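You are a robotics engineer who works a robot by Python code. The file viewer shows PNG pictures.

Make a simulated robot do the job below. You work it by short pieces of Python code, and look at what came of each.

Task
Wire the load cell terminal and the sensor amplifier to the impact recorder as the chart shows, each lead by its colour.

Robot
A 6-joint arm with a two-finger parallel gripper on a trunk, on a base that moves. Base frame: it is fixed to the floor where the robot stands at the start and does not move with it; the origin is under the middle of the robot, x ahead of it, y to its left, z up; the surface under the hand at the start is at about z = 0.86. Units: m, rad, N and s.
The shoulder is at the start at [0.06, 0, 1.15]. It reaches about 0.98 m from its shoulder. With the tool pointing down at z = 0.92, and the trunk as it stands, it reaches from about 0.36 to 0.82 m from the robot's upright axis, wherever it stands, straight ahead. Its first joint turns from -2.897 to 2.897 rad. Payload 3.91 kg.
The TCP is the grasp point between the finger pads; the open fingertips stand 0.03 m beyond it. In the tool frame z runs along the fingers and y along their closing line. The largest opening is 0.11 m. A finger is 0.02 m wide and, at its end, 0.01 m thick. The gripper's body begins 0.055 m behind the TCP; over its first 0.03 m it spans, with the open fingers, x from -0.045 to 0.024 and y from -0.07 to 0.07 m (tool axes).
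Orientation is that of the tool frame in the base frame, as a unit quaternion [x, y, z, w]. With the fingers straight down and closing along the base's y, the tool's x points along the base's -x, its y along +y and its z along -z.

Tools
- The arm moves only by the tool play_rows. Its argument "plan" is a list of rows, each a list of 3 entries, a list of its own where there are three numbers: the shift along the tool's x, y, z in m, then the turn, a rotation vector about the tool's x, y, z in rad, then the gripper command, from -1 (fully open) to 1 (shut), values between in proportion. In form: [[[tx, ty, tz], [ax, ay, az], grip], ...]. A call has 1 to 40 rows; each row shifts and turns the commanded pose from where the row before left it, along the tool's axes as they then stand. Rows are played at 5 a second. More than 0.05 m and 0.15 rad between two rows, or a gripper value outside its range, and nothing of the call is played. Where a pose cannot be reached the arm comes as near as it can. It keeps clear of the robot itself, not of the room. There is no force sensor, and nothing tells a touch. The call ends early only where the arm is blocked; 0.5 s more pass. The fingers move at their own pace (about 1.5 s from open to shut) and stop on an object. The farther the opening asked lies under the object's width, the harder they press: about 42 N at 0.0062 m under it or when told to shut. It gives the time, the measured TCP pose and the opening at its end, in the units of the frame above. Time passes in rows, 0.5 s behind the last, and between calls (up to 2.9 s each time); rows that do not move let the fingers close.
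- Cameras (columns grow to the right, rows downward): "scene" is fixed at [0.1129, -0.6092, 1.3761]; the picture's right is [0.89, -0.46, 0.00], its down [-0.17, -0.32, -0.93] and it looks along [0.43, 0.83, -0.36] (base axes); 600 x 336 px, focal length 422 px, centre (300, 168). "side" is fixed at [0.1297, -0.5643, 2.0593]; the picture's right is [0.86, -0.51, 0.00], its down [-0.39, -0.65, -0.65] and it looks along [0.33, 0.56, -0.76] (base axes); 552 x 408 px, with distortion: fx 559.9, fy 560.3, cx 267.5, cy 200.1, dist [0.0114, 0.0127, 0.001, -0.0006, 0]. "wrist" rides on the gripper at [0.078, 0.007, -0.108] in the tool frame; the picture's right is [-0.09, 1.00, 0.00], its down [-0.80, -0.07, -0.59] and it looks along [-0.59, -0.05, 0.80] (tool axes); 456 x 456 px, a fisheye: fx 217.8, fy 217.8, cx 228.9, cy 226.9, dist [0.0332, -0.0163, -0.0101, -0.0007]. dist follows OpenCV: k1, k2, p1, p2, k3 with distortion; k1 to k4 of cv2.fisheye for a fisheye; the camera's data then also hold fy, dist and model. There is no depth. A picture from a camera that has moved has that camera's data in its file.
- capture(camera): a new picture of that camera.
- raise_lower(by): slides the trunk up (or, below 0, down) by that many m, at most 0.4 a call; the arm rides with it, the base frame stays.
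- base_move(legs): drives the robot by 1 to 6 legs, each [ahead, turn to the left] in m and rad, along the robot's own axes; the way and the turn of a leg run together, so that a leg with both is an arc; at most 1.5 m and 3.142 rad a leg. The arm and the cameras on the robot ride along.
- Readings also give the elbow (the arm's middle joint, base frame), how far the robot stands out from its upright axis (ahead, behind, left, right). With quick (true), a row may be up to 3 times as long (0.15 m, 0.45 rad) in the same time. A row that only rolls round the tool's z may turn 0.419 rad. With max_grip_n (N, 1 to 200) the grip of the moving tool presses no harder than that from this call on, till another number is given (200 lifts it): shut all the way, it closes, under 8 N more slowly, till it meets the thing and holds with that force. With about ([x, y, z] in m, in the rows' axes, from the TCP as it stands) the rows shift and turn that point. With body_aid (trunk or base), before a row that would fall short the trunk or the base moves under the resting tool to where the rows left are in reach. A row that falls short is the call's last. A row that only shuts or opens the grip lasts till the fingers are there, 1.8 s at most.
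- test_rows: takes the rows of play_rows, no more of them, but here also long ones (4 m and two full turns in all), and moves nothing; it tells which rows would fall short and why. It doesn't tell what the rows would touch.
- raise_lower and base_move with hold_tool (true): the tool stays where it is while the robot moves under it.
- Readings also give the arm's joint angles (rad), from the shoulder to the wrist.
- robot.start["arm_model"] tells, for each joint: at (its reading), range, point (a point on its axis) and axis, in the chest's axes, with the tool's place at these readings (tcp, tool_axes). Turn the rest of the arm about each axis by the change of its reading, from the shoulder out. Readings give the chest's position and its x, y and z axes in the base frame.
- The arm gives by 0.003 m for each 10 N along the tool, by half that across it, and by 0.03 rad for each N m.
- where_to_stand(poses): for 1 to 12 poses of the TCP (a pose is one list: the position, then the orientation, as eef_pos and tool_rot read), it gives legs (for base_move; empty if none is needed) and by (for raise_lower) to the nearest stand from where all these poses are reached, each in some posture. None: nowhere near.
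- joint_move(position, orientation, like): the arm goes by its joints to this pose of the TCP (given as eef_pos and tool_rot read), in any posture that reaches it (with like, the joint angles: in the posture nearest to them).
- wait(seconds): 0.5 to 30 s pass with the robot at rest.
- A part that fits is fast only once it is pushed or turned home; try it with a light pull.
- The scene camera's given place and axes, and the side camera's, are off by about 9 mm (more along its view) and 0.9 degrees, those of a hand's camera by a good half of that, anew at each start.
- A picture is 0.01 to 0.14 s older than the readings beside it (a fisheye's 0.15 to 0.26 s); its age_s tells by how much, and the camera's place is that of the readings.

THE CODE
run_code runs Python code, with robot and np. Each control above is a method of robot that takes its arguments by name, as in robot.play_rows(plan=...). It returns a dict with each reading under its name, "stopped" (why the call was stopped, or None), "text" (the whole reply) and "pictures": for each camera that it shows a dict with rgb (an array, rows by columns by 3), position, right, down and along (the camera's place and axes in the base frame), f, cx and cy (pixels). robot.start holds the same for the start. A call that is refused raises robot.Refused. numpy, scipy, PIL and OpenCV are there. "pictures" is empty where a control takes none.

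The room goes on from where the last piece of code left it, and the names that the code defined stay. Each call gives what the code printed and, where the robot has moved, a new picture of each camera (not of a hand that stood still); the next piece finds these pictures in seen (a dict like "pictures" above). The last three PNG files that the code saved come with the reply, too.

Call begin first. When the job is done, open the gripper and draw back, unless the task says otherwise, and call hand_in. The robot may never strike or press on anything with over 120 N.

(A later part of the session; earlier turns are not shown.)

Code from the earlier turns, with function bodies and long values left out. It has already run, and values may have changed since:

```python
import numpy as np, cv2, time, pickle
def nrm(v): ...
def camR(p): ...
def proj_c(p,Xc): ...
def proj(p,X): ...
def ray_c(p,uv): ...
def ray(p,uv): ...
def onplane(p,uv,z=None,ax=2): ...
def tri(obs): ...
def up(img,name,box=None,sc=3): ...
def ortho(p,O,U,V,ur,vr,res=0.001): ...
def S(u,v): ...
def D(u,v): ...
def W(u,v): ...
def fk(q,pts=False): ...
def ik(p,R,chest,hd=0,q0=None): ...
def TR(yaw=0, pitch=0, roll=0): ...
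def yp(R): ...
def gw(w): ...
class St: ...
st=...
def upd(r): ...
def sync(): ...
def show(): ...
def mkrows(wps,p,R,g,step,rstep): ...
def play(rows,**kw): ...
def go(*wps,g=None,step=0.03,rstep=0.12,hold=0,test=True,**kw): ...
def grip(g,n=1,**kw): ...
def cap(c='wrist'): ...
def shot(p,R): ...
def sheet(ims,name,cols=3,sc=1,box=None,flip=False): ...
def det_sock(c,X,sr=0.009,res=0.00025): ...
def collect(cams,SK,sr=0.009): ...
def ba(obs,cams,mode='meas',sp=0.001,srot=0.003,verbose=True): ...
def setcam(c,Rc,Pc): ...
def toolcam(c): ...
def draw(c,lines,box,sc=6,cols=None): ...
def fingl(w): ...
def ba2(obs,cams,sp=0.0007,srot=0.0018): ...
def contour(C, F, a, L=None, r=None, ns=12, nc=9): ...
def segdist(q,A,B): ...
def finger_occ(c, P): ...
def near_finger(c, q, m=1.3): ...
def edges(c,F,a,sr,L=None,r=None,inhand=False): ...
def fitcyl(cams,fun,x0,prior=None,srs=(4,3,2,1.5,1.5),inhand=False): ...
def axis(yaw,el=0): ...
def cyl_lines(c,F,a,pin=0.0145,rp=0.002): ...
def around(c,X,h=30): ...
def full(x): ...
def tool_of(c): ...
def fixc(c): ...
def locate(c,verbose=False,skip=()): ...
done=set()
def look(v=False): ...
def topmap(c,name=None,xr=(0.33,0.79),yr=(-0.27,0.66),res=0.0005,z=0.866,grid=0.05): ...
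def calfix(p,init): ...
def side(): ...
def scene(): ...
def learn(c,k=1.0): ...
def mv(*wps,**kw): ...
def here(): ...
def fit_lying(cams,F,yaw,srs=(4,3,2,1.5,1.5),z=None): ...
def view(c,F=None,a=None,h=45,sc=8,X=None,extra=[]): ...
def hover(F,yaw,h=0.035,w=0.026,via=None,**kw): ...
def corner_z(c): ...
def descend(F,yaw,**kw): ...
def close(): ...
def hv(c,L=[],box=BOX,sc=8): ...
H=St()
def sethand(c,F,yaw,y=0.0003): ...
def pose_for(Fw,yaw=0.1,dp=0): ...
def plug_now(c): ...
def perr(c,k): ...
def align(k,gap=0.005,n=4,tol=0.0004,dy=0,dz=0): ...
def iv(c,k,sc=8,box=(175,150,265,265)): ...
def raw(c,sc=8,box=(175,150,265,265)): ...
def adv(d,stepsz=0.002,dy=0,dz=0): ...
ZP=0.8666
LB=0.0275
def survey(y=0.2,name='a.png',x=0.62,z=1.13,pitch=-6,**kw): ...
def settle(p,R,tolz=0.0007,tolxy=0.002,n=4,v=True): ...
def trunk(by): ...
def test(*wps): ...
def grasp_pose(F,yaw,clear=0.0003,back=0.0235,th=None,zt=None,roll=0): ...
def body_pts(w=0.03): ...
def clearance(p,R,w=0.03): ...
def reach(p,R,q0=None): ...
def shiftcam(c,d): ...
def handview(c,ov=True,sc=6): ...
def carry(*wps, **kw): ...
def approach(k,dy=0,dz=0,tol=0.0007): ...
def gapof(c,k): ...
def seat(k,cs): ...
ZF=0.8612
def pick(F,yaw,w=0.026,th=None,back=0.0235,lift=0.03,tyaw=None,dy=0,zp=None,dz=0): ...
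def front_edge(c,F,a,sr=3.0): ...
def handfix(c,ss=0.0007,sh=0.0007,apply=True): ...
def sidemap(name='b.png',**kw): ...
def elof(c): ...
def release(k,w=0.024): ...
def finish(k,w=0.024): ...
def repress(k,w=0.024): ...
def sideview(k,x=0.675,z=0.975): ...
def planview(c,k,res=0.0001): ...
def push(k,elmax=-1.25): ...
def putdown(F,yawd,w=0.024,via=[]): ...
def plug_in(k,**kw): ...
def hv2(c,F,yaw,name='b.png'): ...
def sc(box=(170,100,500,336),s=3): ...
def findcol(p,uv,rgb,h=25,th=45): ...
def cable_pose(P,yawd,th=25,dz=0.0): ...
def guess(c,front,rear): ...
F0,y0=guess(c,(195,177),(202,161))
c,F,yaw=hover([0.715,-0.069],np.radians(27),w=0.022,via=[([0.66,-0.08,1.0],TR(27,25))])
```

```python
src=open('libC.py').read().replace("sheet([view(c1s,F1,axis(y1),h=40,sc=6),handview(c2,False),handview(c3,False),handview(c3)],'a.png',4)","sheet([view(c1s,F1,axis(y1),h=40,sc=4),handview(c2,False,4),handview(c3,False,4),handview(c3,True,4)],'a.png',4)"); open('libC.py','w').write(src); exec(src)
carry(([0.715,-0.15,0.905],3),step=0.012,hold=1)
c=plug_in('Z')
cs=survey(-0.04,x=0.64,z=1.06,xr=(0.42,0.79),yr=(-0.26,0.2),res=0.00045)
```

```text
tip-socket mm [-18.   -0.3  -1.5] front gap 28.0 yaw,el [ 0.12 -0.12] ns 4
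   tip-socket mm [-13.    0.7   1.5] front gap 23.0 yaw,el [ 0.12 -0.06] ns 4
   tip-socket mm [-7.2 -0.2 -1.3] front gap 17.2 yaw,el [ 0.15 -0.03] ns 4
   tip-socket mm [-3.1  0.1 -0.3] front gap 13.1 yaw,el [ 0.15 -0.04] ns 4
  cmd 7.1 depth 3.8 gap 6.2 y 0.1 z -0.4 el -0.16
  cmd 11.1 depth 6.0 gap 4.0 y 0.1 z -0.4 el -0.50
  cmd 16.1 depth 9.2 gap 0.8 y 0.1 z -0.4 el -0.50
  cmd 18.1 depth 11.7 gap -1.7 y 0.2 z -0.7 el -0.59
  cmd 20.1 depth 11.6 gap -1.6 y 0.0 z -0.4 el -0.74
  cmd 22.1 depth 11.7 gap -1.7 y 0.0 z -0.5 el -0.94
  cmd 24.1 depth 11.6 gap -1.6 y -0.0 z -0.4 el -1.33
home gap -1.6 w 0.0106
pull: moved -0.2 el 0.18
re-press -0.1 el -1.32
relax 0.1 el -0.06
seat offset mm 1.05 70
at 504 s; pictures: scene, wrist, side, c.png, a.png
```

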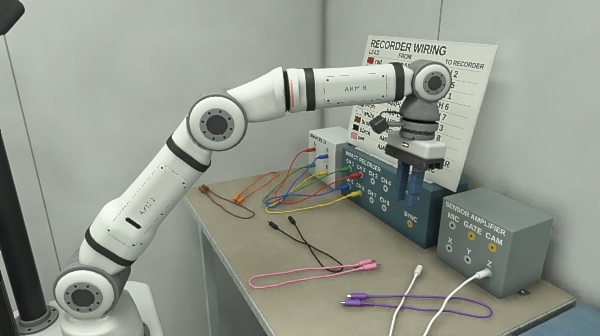

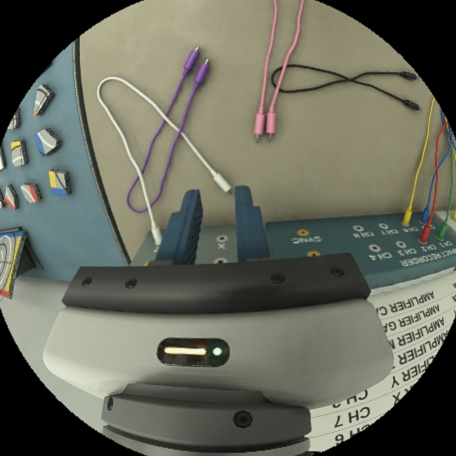

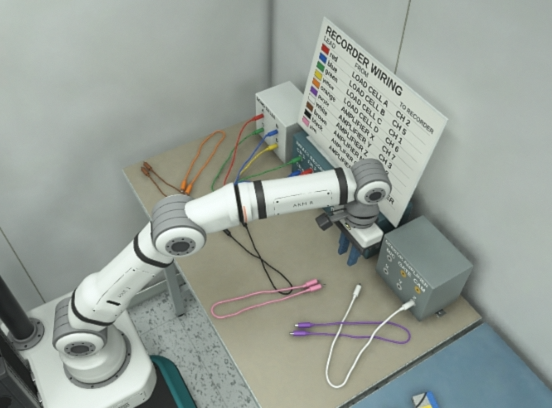

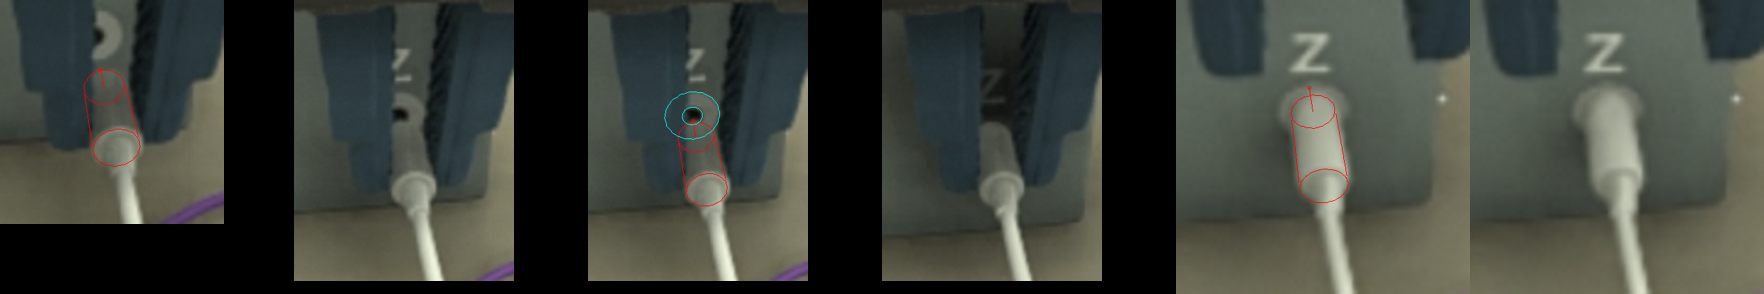

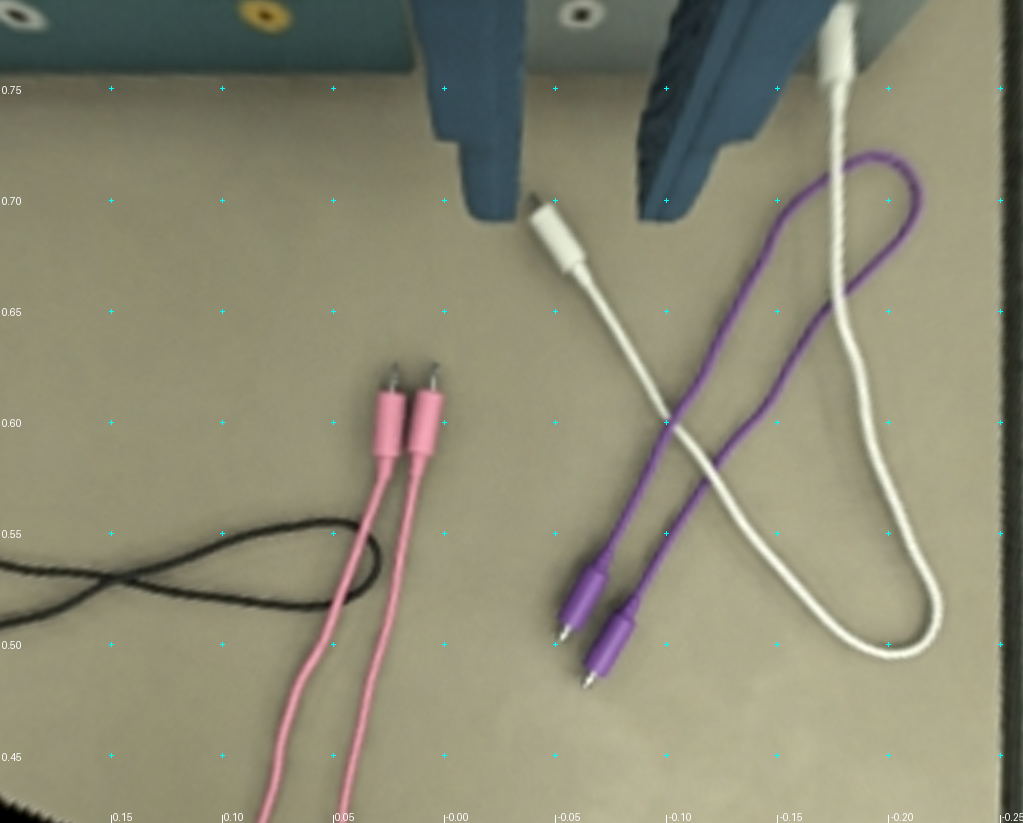

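```python
libI=r'''
def pinch(P,yawd,w=0.010,th=15,via=[],dz=-0.0004,back=0.003):
    y=np.radians(yawd); R=TR(yawd,th); corner=np.r_[np.array(P[:2])-axis(y)[:2]*(0.009 if th<10 else 0.004),ZF+dz]; p=corner-R@np.array([0.01,0,0.03])
    cl=clearance(p,R,w); assert cl['panel']>6,cl
    mv(*via,(p+[0,0,0.06],R),(p+[0,0,0.02],R,0.015),g=gw(w),hold=2); c=look(); learn(c); H.pa=c
    mv((p+[0,0,0.008],R,0.006),hold=1); c=look(); learn(c,0.7); mv((p,R,0.004),hold=2); c=look(); e=tool_of(c)[0]-p; print('pinch err',(e*1000).round(1))
    if e[2]>0.0009: go((st.cp+[0,0,-min(e[2],0.002)],None),hold=2); c=look(); print('pinch err',((tool_of(c)[0]-p)*1000).round(1))
    H.pb=c; grip(gw(0.0012)); play([[[0,0,0],[0,0,0],st.g]]*2); print('w',st.r['gripper_width']); H.pc=look(); H.pz=here()[0][2]; H.pth=th
    return st.r['gripper_width']>0.001
def drag(*pts,w=0.009):
    W=[]
    for P,yawd in pts:
        R=TR(yawd,H.pth); p=np.r_[np.array(P[:2])-axis(np.radians(yawd))[:2]*0.004,0]-R@np.array([0.01,0,0.03]); p[2]=H.pz+0.0015; W.append((p,R,0.008))
    mv(*W,rstep=0.06,hold=2); print('w',st.r['gripper_width']); H.pd=look()
    grip(gw(w)); play([[[0,0,0],[0,0,0],st.g]]*2); p,R=here(); mv((p+[0,0,0.02],R,0.008),(p+[0,0,0.07],R),hold=2); c=look(); learn(c)
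    sheet([raw(x,2.5,(140,110,300,265)) for x in (H.pb,H.pc,H.pd,c)],'b.png',4); return c
'''
open('libI.py','w').write(libI); exec(libI)
if pinch([0.512,0.0255],-12,w=0.010,via=[([0.52,0.02,1.02],TR(-12,15))]):
    c=drag(([0.512,-0.002],-20))
cs=survey(-0.04,x=0.60,z=1.03,xr=(0.42,0.74),yr=(-0.24,0.12),res=0.0004,grid=0.02)
```

```text
pinch err [-0.9  1.3 -0.2]
w 0.0024
w 0.0024
at 515 s; pictures: scene, wrist, side, b.png, a.png
```

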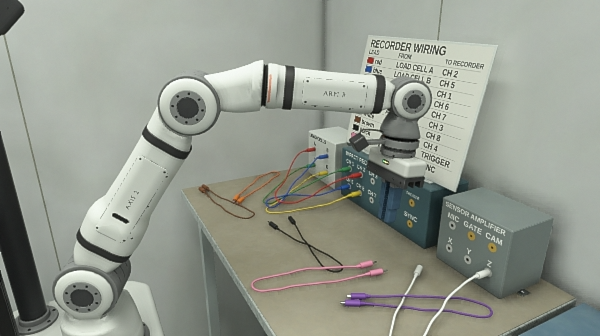

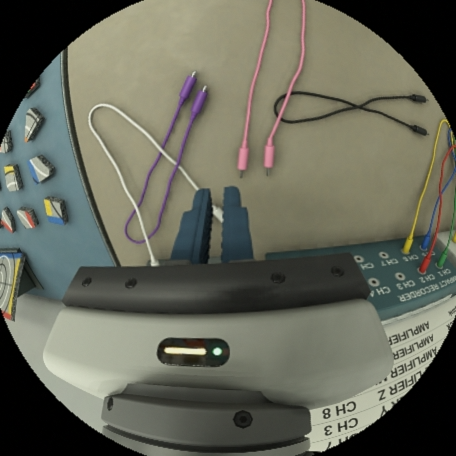

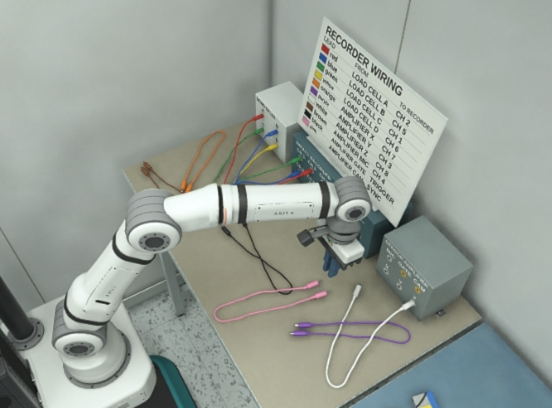

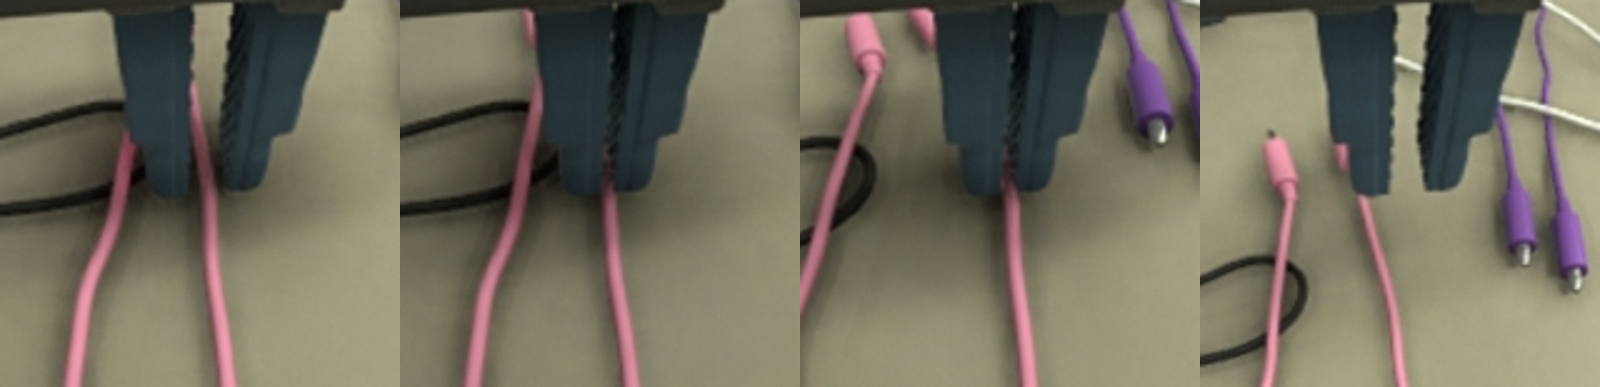

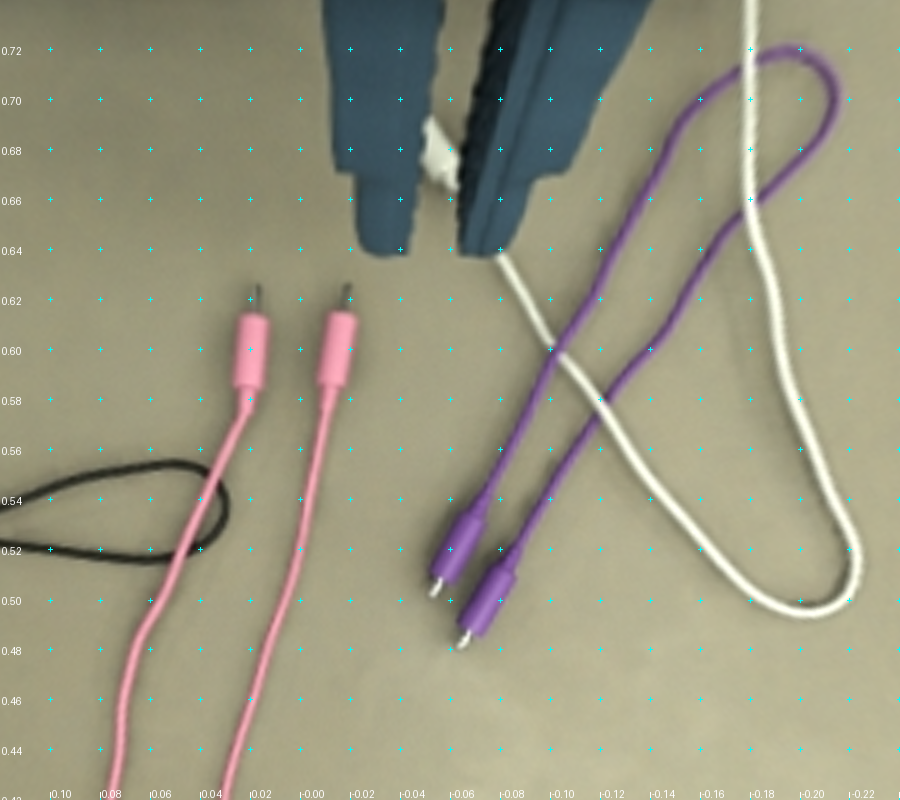

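```python
if pinch([0.533,-0.0935],-30,w=0.010,via=[([0.53,-0.09,1.0],TR(-30,15))]):
    c=drag(([0.515,-0.112],-30),([0.465,-0.10],-32))
cs=survey(-0.06,x=0.56,z=1.03,xr=(0.38,0.74),yr=(-0.24,0.12),res=0.00045,grid=0.02)
```

```text
pinch err [-0.7 -0.6 -0.1]
w 0.0021
w 0.0021
at 529 s; pictures: scene, wrist, side, b.png, a.png
```

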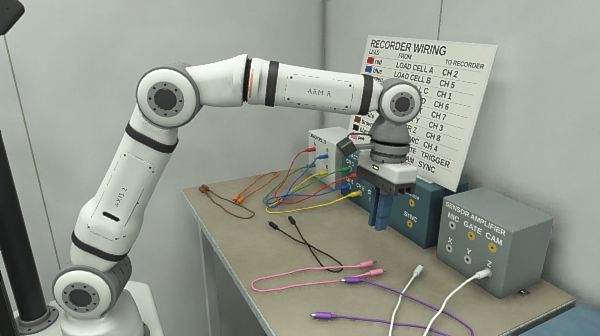

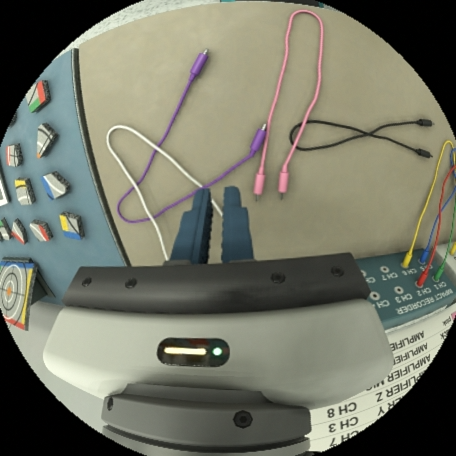

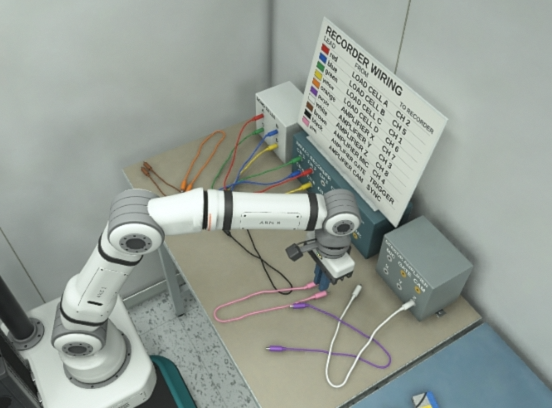

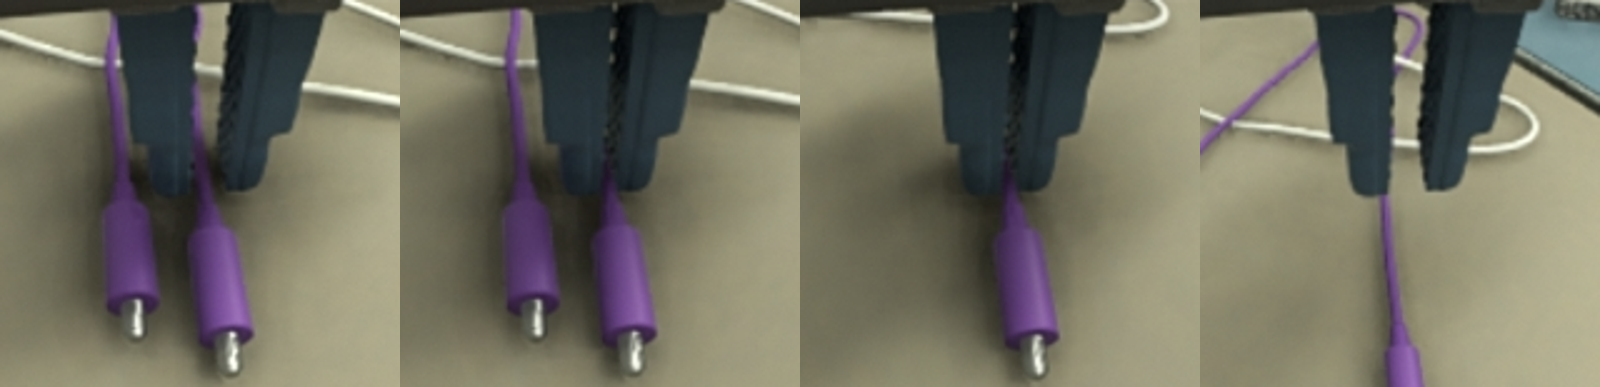

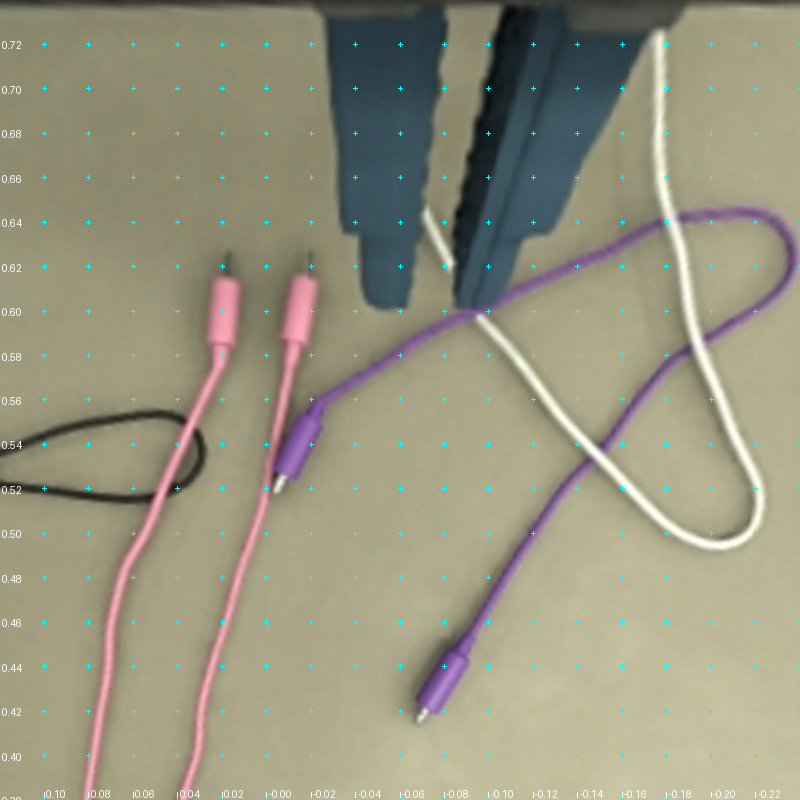

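```python
import inspect
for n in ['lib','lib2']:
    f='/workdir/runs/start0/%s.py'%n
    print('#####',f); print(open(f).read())
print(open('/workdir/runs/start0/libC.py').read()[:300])
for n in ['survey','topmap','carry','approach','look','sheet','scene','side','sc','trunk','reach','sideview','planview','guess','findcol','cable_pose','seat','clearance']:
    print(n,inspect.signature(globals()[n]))
print(done, here(), st.r['joint angles'])
```

```text
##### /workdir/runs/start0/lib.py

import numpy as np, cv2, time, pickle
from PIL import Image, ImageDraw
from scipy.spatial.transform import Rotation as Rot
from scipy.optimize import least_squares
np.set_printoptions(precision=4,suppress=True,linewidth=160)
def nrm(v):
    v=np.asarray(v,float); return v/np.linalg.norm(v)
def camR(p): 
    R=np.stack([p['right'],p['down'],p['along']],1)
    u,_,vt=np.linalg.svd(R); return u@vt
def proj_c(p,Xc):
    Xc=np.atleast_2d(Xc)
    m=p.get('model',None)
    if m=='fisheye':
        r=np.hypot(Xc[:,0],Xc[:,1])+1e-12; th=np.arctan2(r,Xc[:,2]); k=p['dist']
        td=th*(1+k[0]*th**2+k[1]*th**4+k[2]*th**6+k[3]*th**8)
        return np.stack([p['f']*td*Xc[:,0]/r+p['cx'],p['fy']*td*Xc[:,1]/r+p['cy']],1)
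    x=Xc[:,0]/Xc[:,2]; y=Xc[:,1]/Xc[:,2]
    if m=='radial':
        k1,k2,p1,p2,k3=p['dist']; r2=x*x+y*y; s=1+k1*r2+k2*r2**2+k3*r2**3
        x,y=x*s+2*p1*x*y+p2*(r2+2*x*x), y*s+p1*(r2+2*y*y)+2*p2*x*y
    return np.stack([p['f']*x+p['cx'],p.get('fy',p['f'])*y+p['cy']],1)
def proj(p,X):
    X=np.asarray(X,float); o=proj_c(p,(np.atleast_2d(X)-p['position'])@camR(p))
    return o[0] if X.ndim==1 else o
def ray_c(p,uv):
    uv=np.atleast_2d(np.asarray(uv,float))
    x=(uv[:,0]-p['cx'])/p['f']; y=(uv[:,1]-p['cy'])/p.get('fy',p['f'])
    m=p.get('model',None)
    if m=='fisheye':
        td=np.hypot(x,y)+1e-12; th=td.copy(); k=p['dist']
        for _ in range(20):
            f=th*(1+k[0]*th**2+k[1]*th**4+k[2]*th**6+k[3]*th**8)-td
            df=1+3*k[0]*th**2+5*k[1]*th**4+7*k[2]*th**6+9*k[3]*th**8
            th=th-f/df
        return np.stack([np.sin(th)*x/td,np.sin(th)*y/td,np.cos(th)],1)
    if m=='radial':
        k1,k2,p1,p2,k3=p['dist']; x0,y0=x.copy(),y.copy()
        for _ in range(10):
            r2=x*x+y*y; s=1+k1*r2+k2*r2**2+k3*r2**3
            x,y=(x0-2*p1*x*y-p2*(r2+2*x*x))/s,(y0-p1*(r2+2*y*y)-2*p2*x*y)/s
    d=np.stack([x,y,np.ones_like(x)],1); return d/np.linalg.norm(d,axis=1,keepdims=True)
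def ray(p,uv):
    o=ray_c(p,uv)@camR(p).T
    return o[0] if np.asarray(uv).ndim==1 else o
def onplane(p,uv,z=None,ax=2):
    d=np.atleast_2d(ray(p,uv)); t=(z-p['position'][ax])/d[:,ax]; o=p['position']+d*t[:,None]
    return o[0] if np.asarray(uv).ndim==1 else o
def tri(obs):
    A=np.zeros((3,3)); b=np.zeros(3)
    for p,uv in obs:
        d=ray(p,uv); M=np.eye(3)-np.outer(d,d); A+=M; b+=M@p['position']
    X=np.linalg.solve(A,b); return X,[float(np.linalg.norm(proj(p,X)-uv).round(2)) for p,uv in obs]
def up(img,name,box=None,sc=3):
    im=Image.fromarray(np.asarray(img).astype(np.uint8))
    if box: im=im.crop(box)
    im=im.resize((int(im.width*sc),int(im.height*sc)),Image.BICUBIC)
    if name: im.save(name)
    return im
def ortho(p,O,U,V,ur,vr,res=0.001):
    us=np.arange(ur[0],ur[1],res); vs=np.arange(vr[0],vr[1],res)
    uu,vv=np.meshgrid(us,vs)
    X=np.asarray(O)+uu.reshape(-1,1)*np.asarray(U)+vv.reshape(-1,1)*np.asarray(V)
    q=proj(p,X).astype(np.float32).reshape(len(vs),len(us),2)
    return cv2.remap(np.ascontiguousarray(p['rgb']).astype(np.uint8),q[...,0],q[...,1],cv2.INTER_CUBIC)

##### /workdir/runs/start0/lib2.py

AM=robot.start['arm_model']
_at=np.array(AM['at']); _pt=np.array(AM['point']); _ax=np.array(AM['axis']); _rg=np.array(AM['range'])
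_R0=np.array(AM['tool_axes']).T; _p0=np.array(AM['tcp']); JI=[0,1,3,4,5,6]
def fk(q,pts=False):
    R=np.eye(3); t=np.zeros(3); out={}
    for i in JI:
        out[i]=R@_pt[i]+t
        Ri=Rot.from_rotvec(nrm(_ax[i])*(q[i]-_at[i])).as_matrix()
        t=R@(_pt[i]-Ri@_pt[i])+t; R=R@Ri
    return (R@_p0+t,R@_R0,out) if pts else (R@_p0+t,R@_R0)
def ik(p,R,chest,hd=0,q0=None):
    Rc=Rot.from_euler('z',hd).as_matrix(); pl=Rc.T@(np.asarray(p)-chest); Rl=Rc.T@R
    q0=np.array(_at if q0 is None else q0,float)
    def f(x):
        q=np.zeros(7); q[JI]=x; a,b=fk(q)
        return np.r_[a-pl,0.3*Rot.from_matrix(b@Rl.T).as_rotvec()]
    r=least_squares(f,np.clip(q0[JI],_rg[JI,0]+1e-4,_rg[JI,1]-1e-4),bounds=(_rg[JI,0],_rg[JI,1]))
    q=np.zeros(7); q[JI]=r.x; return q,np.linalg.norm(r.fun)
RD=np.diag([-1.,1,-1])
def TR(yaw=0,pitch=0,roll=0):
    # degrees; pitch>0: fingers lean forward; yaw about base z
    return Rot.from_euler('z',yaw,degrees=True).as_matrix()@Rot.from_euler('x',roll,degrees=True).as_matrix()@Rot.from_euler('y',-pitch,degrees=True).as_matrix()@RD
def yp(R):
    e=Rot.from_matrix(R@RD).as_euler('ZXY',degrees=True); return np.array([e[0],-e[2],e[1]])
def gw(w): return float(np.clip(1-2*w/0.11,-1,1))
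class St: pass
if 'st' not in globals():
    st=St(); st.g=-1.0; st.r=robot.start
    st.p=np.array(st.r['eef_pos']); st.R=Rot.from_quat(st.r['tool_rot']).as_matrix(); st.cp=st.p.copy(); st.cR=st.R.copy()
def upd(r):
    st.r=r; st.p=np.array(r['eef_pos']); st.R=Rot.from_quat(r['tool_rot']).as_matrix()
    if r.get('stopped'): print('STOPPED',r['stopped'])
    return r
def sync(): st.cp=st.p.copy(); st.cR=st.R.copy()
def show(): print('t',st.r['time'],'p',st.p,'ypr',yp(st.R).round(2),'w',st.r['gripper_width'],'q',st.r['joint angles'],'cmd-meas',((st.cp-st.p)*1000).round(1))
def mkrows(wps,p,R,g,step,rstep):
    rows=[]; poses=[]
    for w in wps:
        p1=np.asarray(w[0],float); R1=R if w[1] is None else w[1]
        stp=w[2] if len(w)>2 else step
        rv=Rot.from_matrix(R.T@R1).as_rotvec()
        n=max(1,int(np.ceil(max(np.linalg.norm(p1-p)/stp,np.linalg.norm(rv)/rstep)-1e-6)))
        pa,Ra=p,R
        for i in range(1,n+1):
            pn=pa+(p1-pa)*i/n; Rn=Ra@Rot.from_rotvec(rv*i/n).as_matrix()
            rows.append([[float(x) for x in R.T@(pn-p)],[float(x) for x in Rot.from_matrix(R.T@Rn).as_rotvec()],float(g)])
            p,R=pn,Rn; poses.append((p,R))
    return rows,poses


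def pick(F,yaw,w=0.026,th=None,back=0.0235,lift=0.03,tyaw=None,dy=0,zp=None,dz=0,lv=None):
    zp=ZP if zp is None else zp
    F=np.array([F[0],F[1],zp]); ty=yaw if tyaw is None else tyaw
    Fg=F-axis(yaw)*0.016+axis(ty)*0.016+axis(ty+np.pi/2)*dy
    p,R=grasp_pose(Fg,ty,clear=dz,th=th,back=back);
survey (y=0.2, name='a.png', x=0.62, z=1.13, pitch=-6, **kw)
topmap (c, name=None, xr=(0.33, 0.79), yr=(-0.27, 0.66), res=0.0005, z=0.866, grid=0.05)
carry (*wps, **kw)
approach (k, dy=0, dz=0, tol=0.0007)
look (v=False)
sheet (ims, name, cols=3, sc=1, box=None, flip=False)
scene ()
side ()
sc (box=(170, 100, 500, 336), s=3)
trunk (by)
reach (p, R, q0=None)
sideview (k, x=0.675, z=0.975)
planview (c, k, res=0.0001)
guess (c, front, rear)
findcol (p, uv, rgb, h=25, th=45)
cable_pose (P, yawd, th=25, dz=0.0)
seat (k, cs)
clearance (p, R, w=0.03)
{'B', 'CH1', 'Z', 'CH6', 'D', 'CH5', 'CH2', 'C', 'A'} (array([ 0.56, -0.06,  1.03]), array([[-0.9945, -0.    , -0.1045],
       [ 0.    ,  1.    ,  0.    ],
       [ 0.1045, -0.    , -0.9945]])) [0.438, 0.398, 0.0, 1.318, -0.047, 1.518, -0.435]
at 529 s; pictures: none, as the robot has not moved
```

```python
c=survey(-0.04,x=0.56,z=1.06,xr=(0.33,0.79),yr=(-0.27,0.25),res=0.0004)
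s=scene(); d=side()
up(s['rgb'],'b.png',(170,100,560,336),3.5); up(d['rgb'],'c.png',None,2.5)
```

```text
at 530 s; pictures: scene, wrist, side, a.png, b.png, c.png
```

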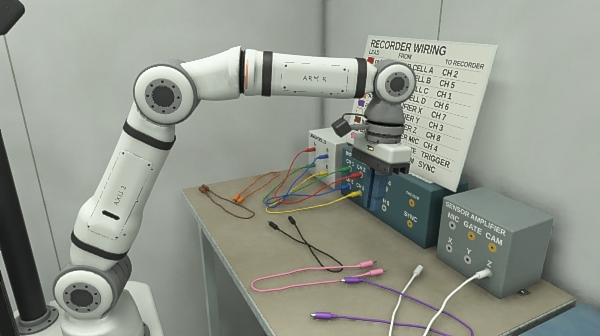

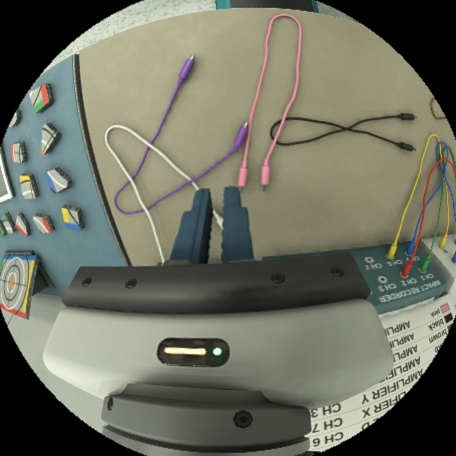

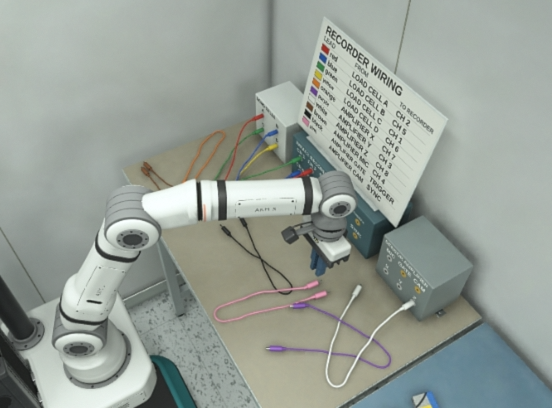

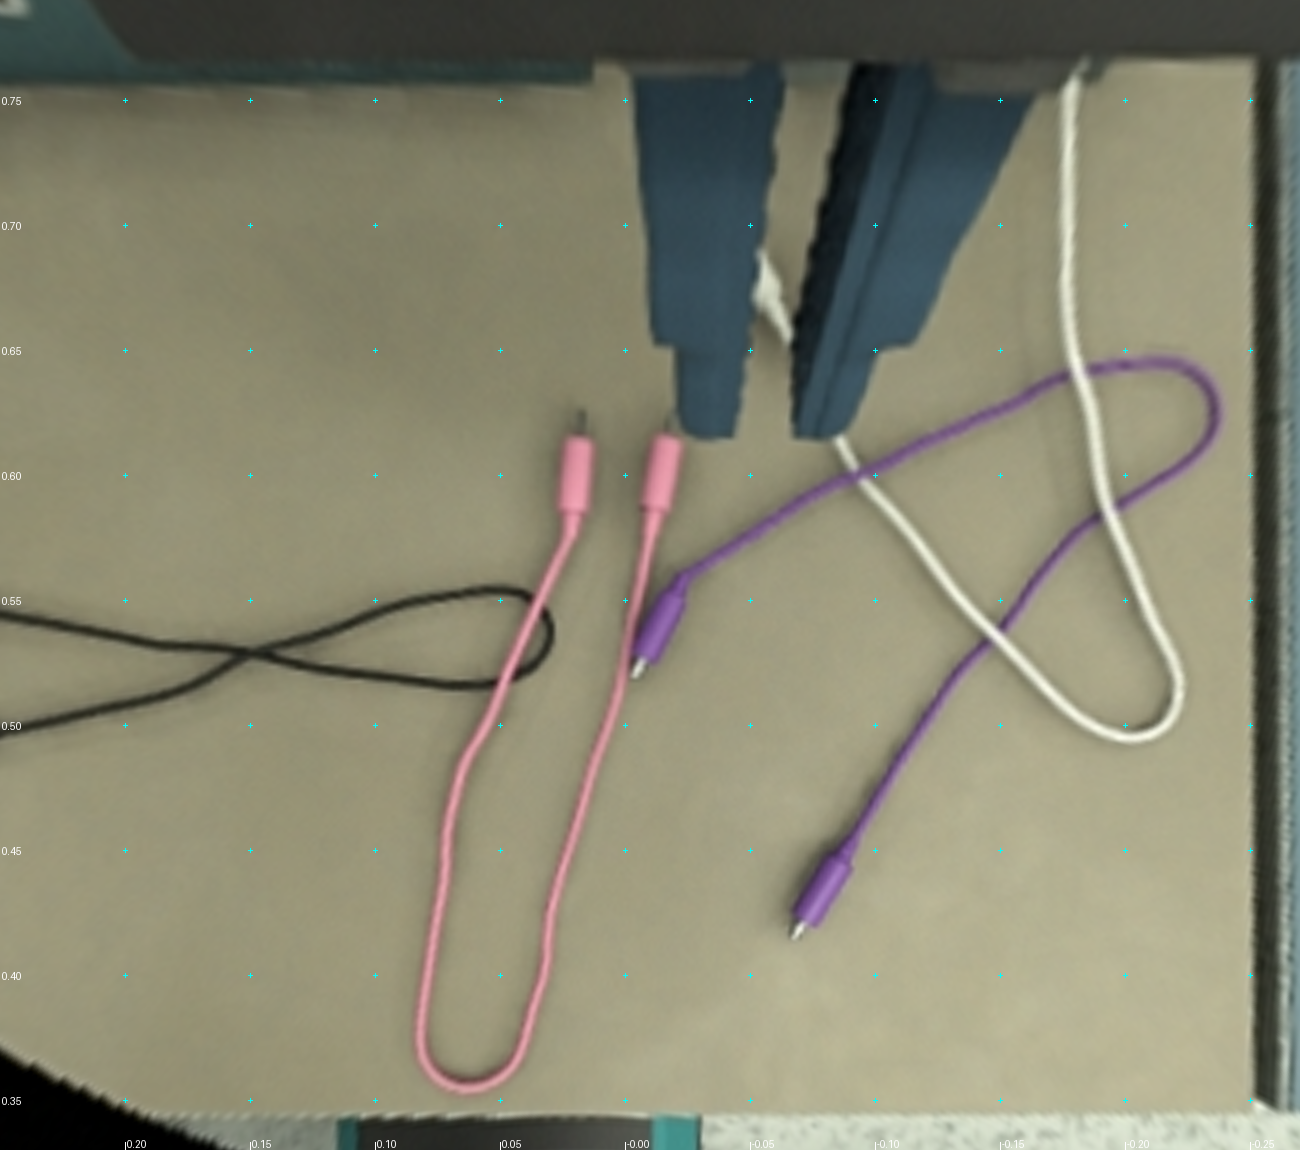

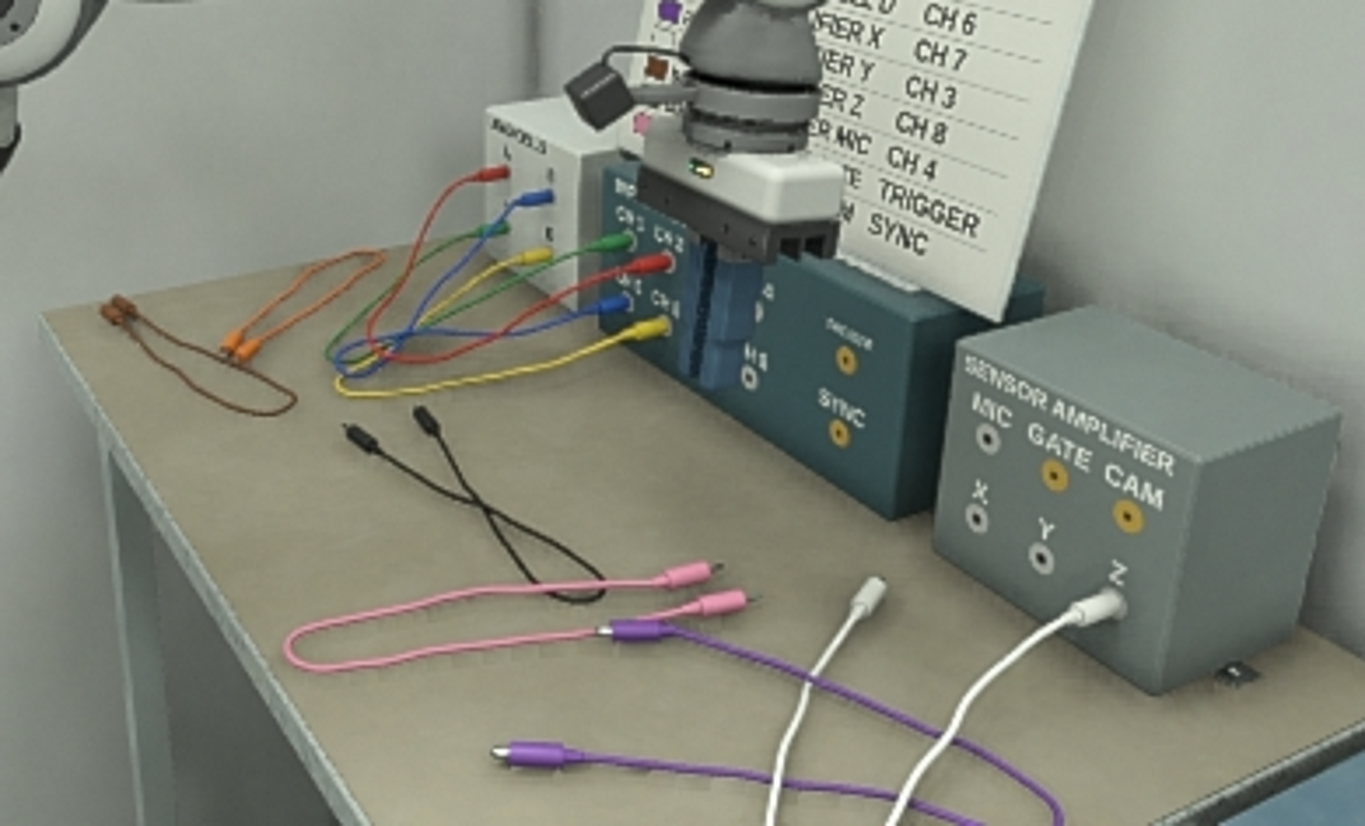

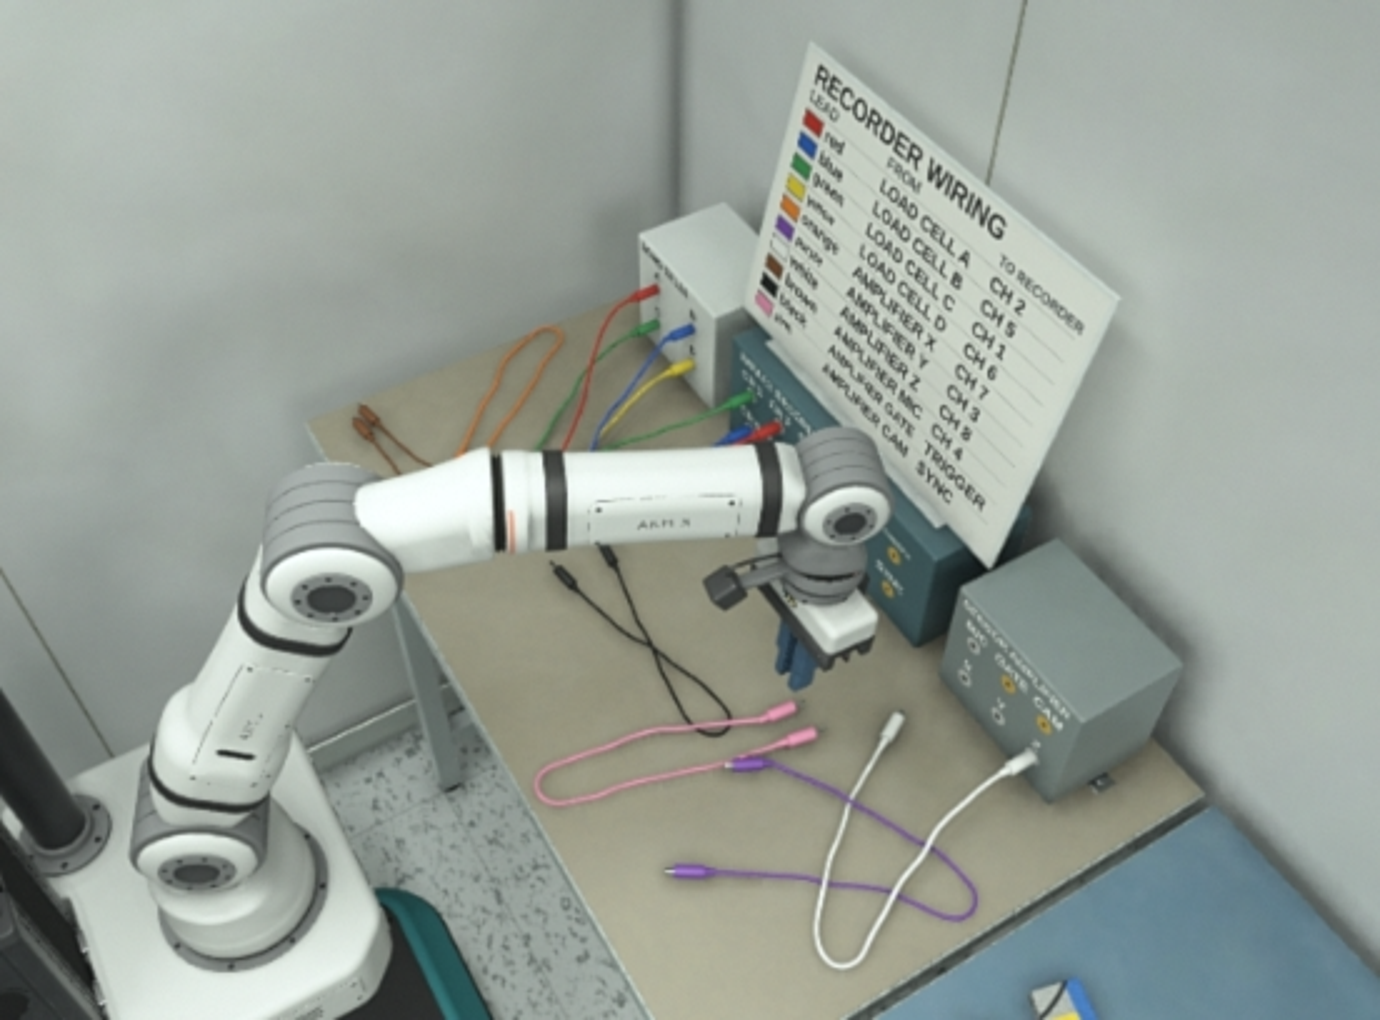

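```python
print(reach(np.array([0.57,-0.04,0.89]),TR(-58,15)),reach(np.array([0.54,-0.08,0.89]),TR(-85,15)))
R=TR(-58,15); P=np.array([0.572,-0.043]); corner=np.r_[P-axis(np.radians(-58))[:2]*0.004,ZF]; p=corner-R@np.array([0.01,0,0.03])
mv((p+[0,0,0.06],R),(p+[0,0,0.035],R),g=gw(0.010),hold=2); c=look(True); learn(c)
topmap(c,'a.png',xr=(0.50,0.66),yr=(-0.13,0.04),res=0.0002,z=0.863,grid=0.01)
```

```text
(array([ 0.36,  0.35,  0.  ,  1.82, -0.23,  0.77,  0.8 ]), np.float64(0.0)) (array([ 0.43,  0.36,  0.  ,  1.8 , -0.3 ,  0.87,  1.24]), np.float64(0.0))
  locate n 1 d [-0.3 -1.2 -0.8] [-0.04  0.05 -0.06] res 0.01
at 532 s; pictures: scene, wrist, side, a.png
```

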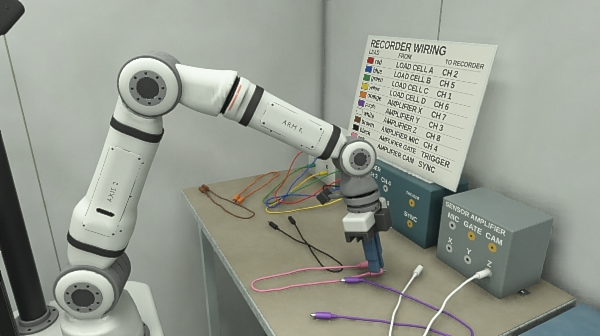

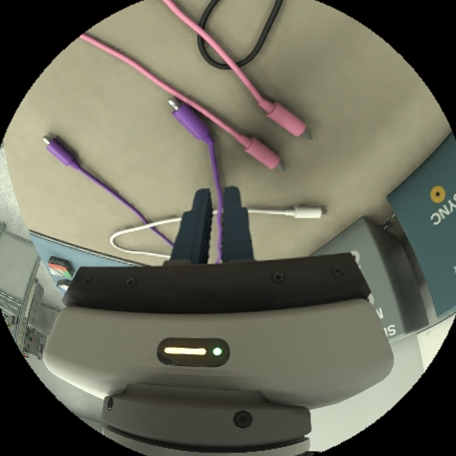

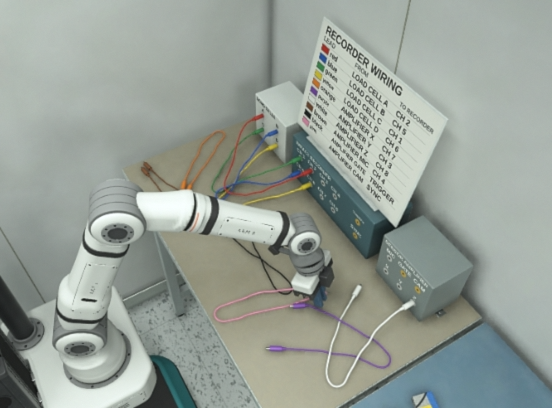

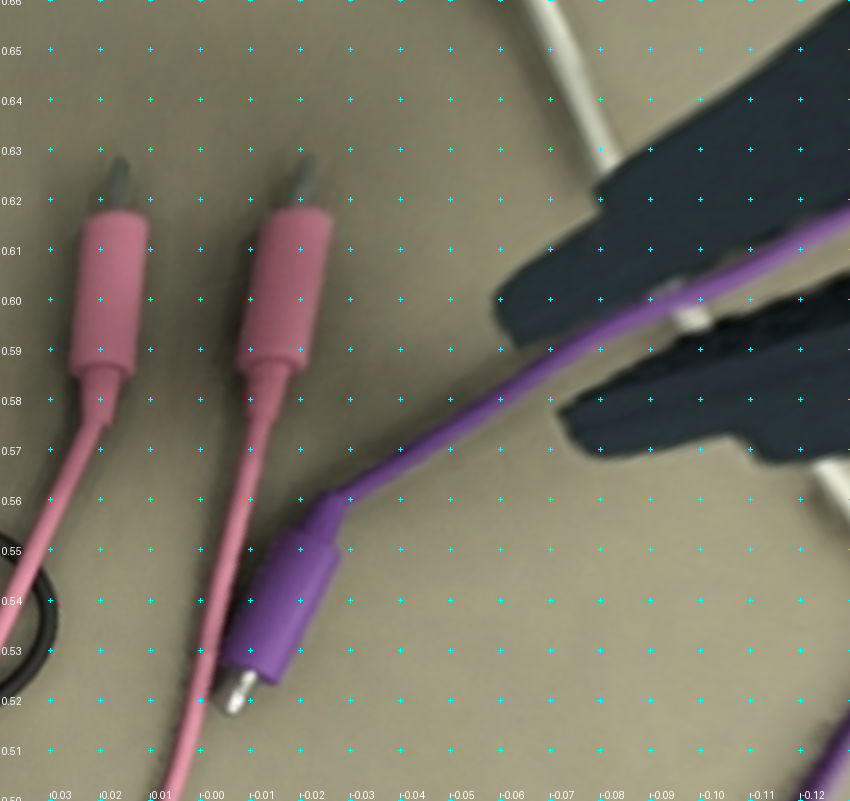

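```python
ok=pinch([0.572,-0.045],-60,w=0.010)
print(ok)
if ok:
    c=drag(([0.556,-0.070],-70),([0.540,-0.088],-85))
c=survey(-0.10,x=0.56,z=1.06,xr=(0.33,0.79),yr=(-0.30,0.12),res=0.0004)
```

```text
pinch err [ 0.2  0.3 -0.3]
w 0.0024
True
w 0.0024
at 545 s; pictures: scene, wrist, side, b.png, a.png
```

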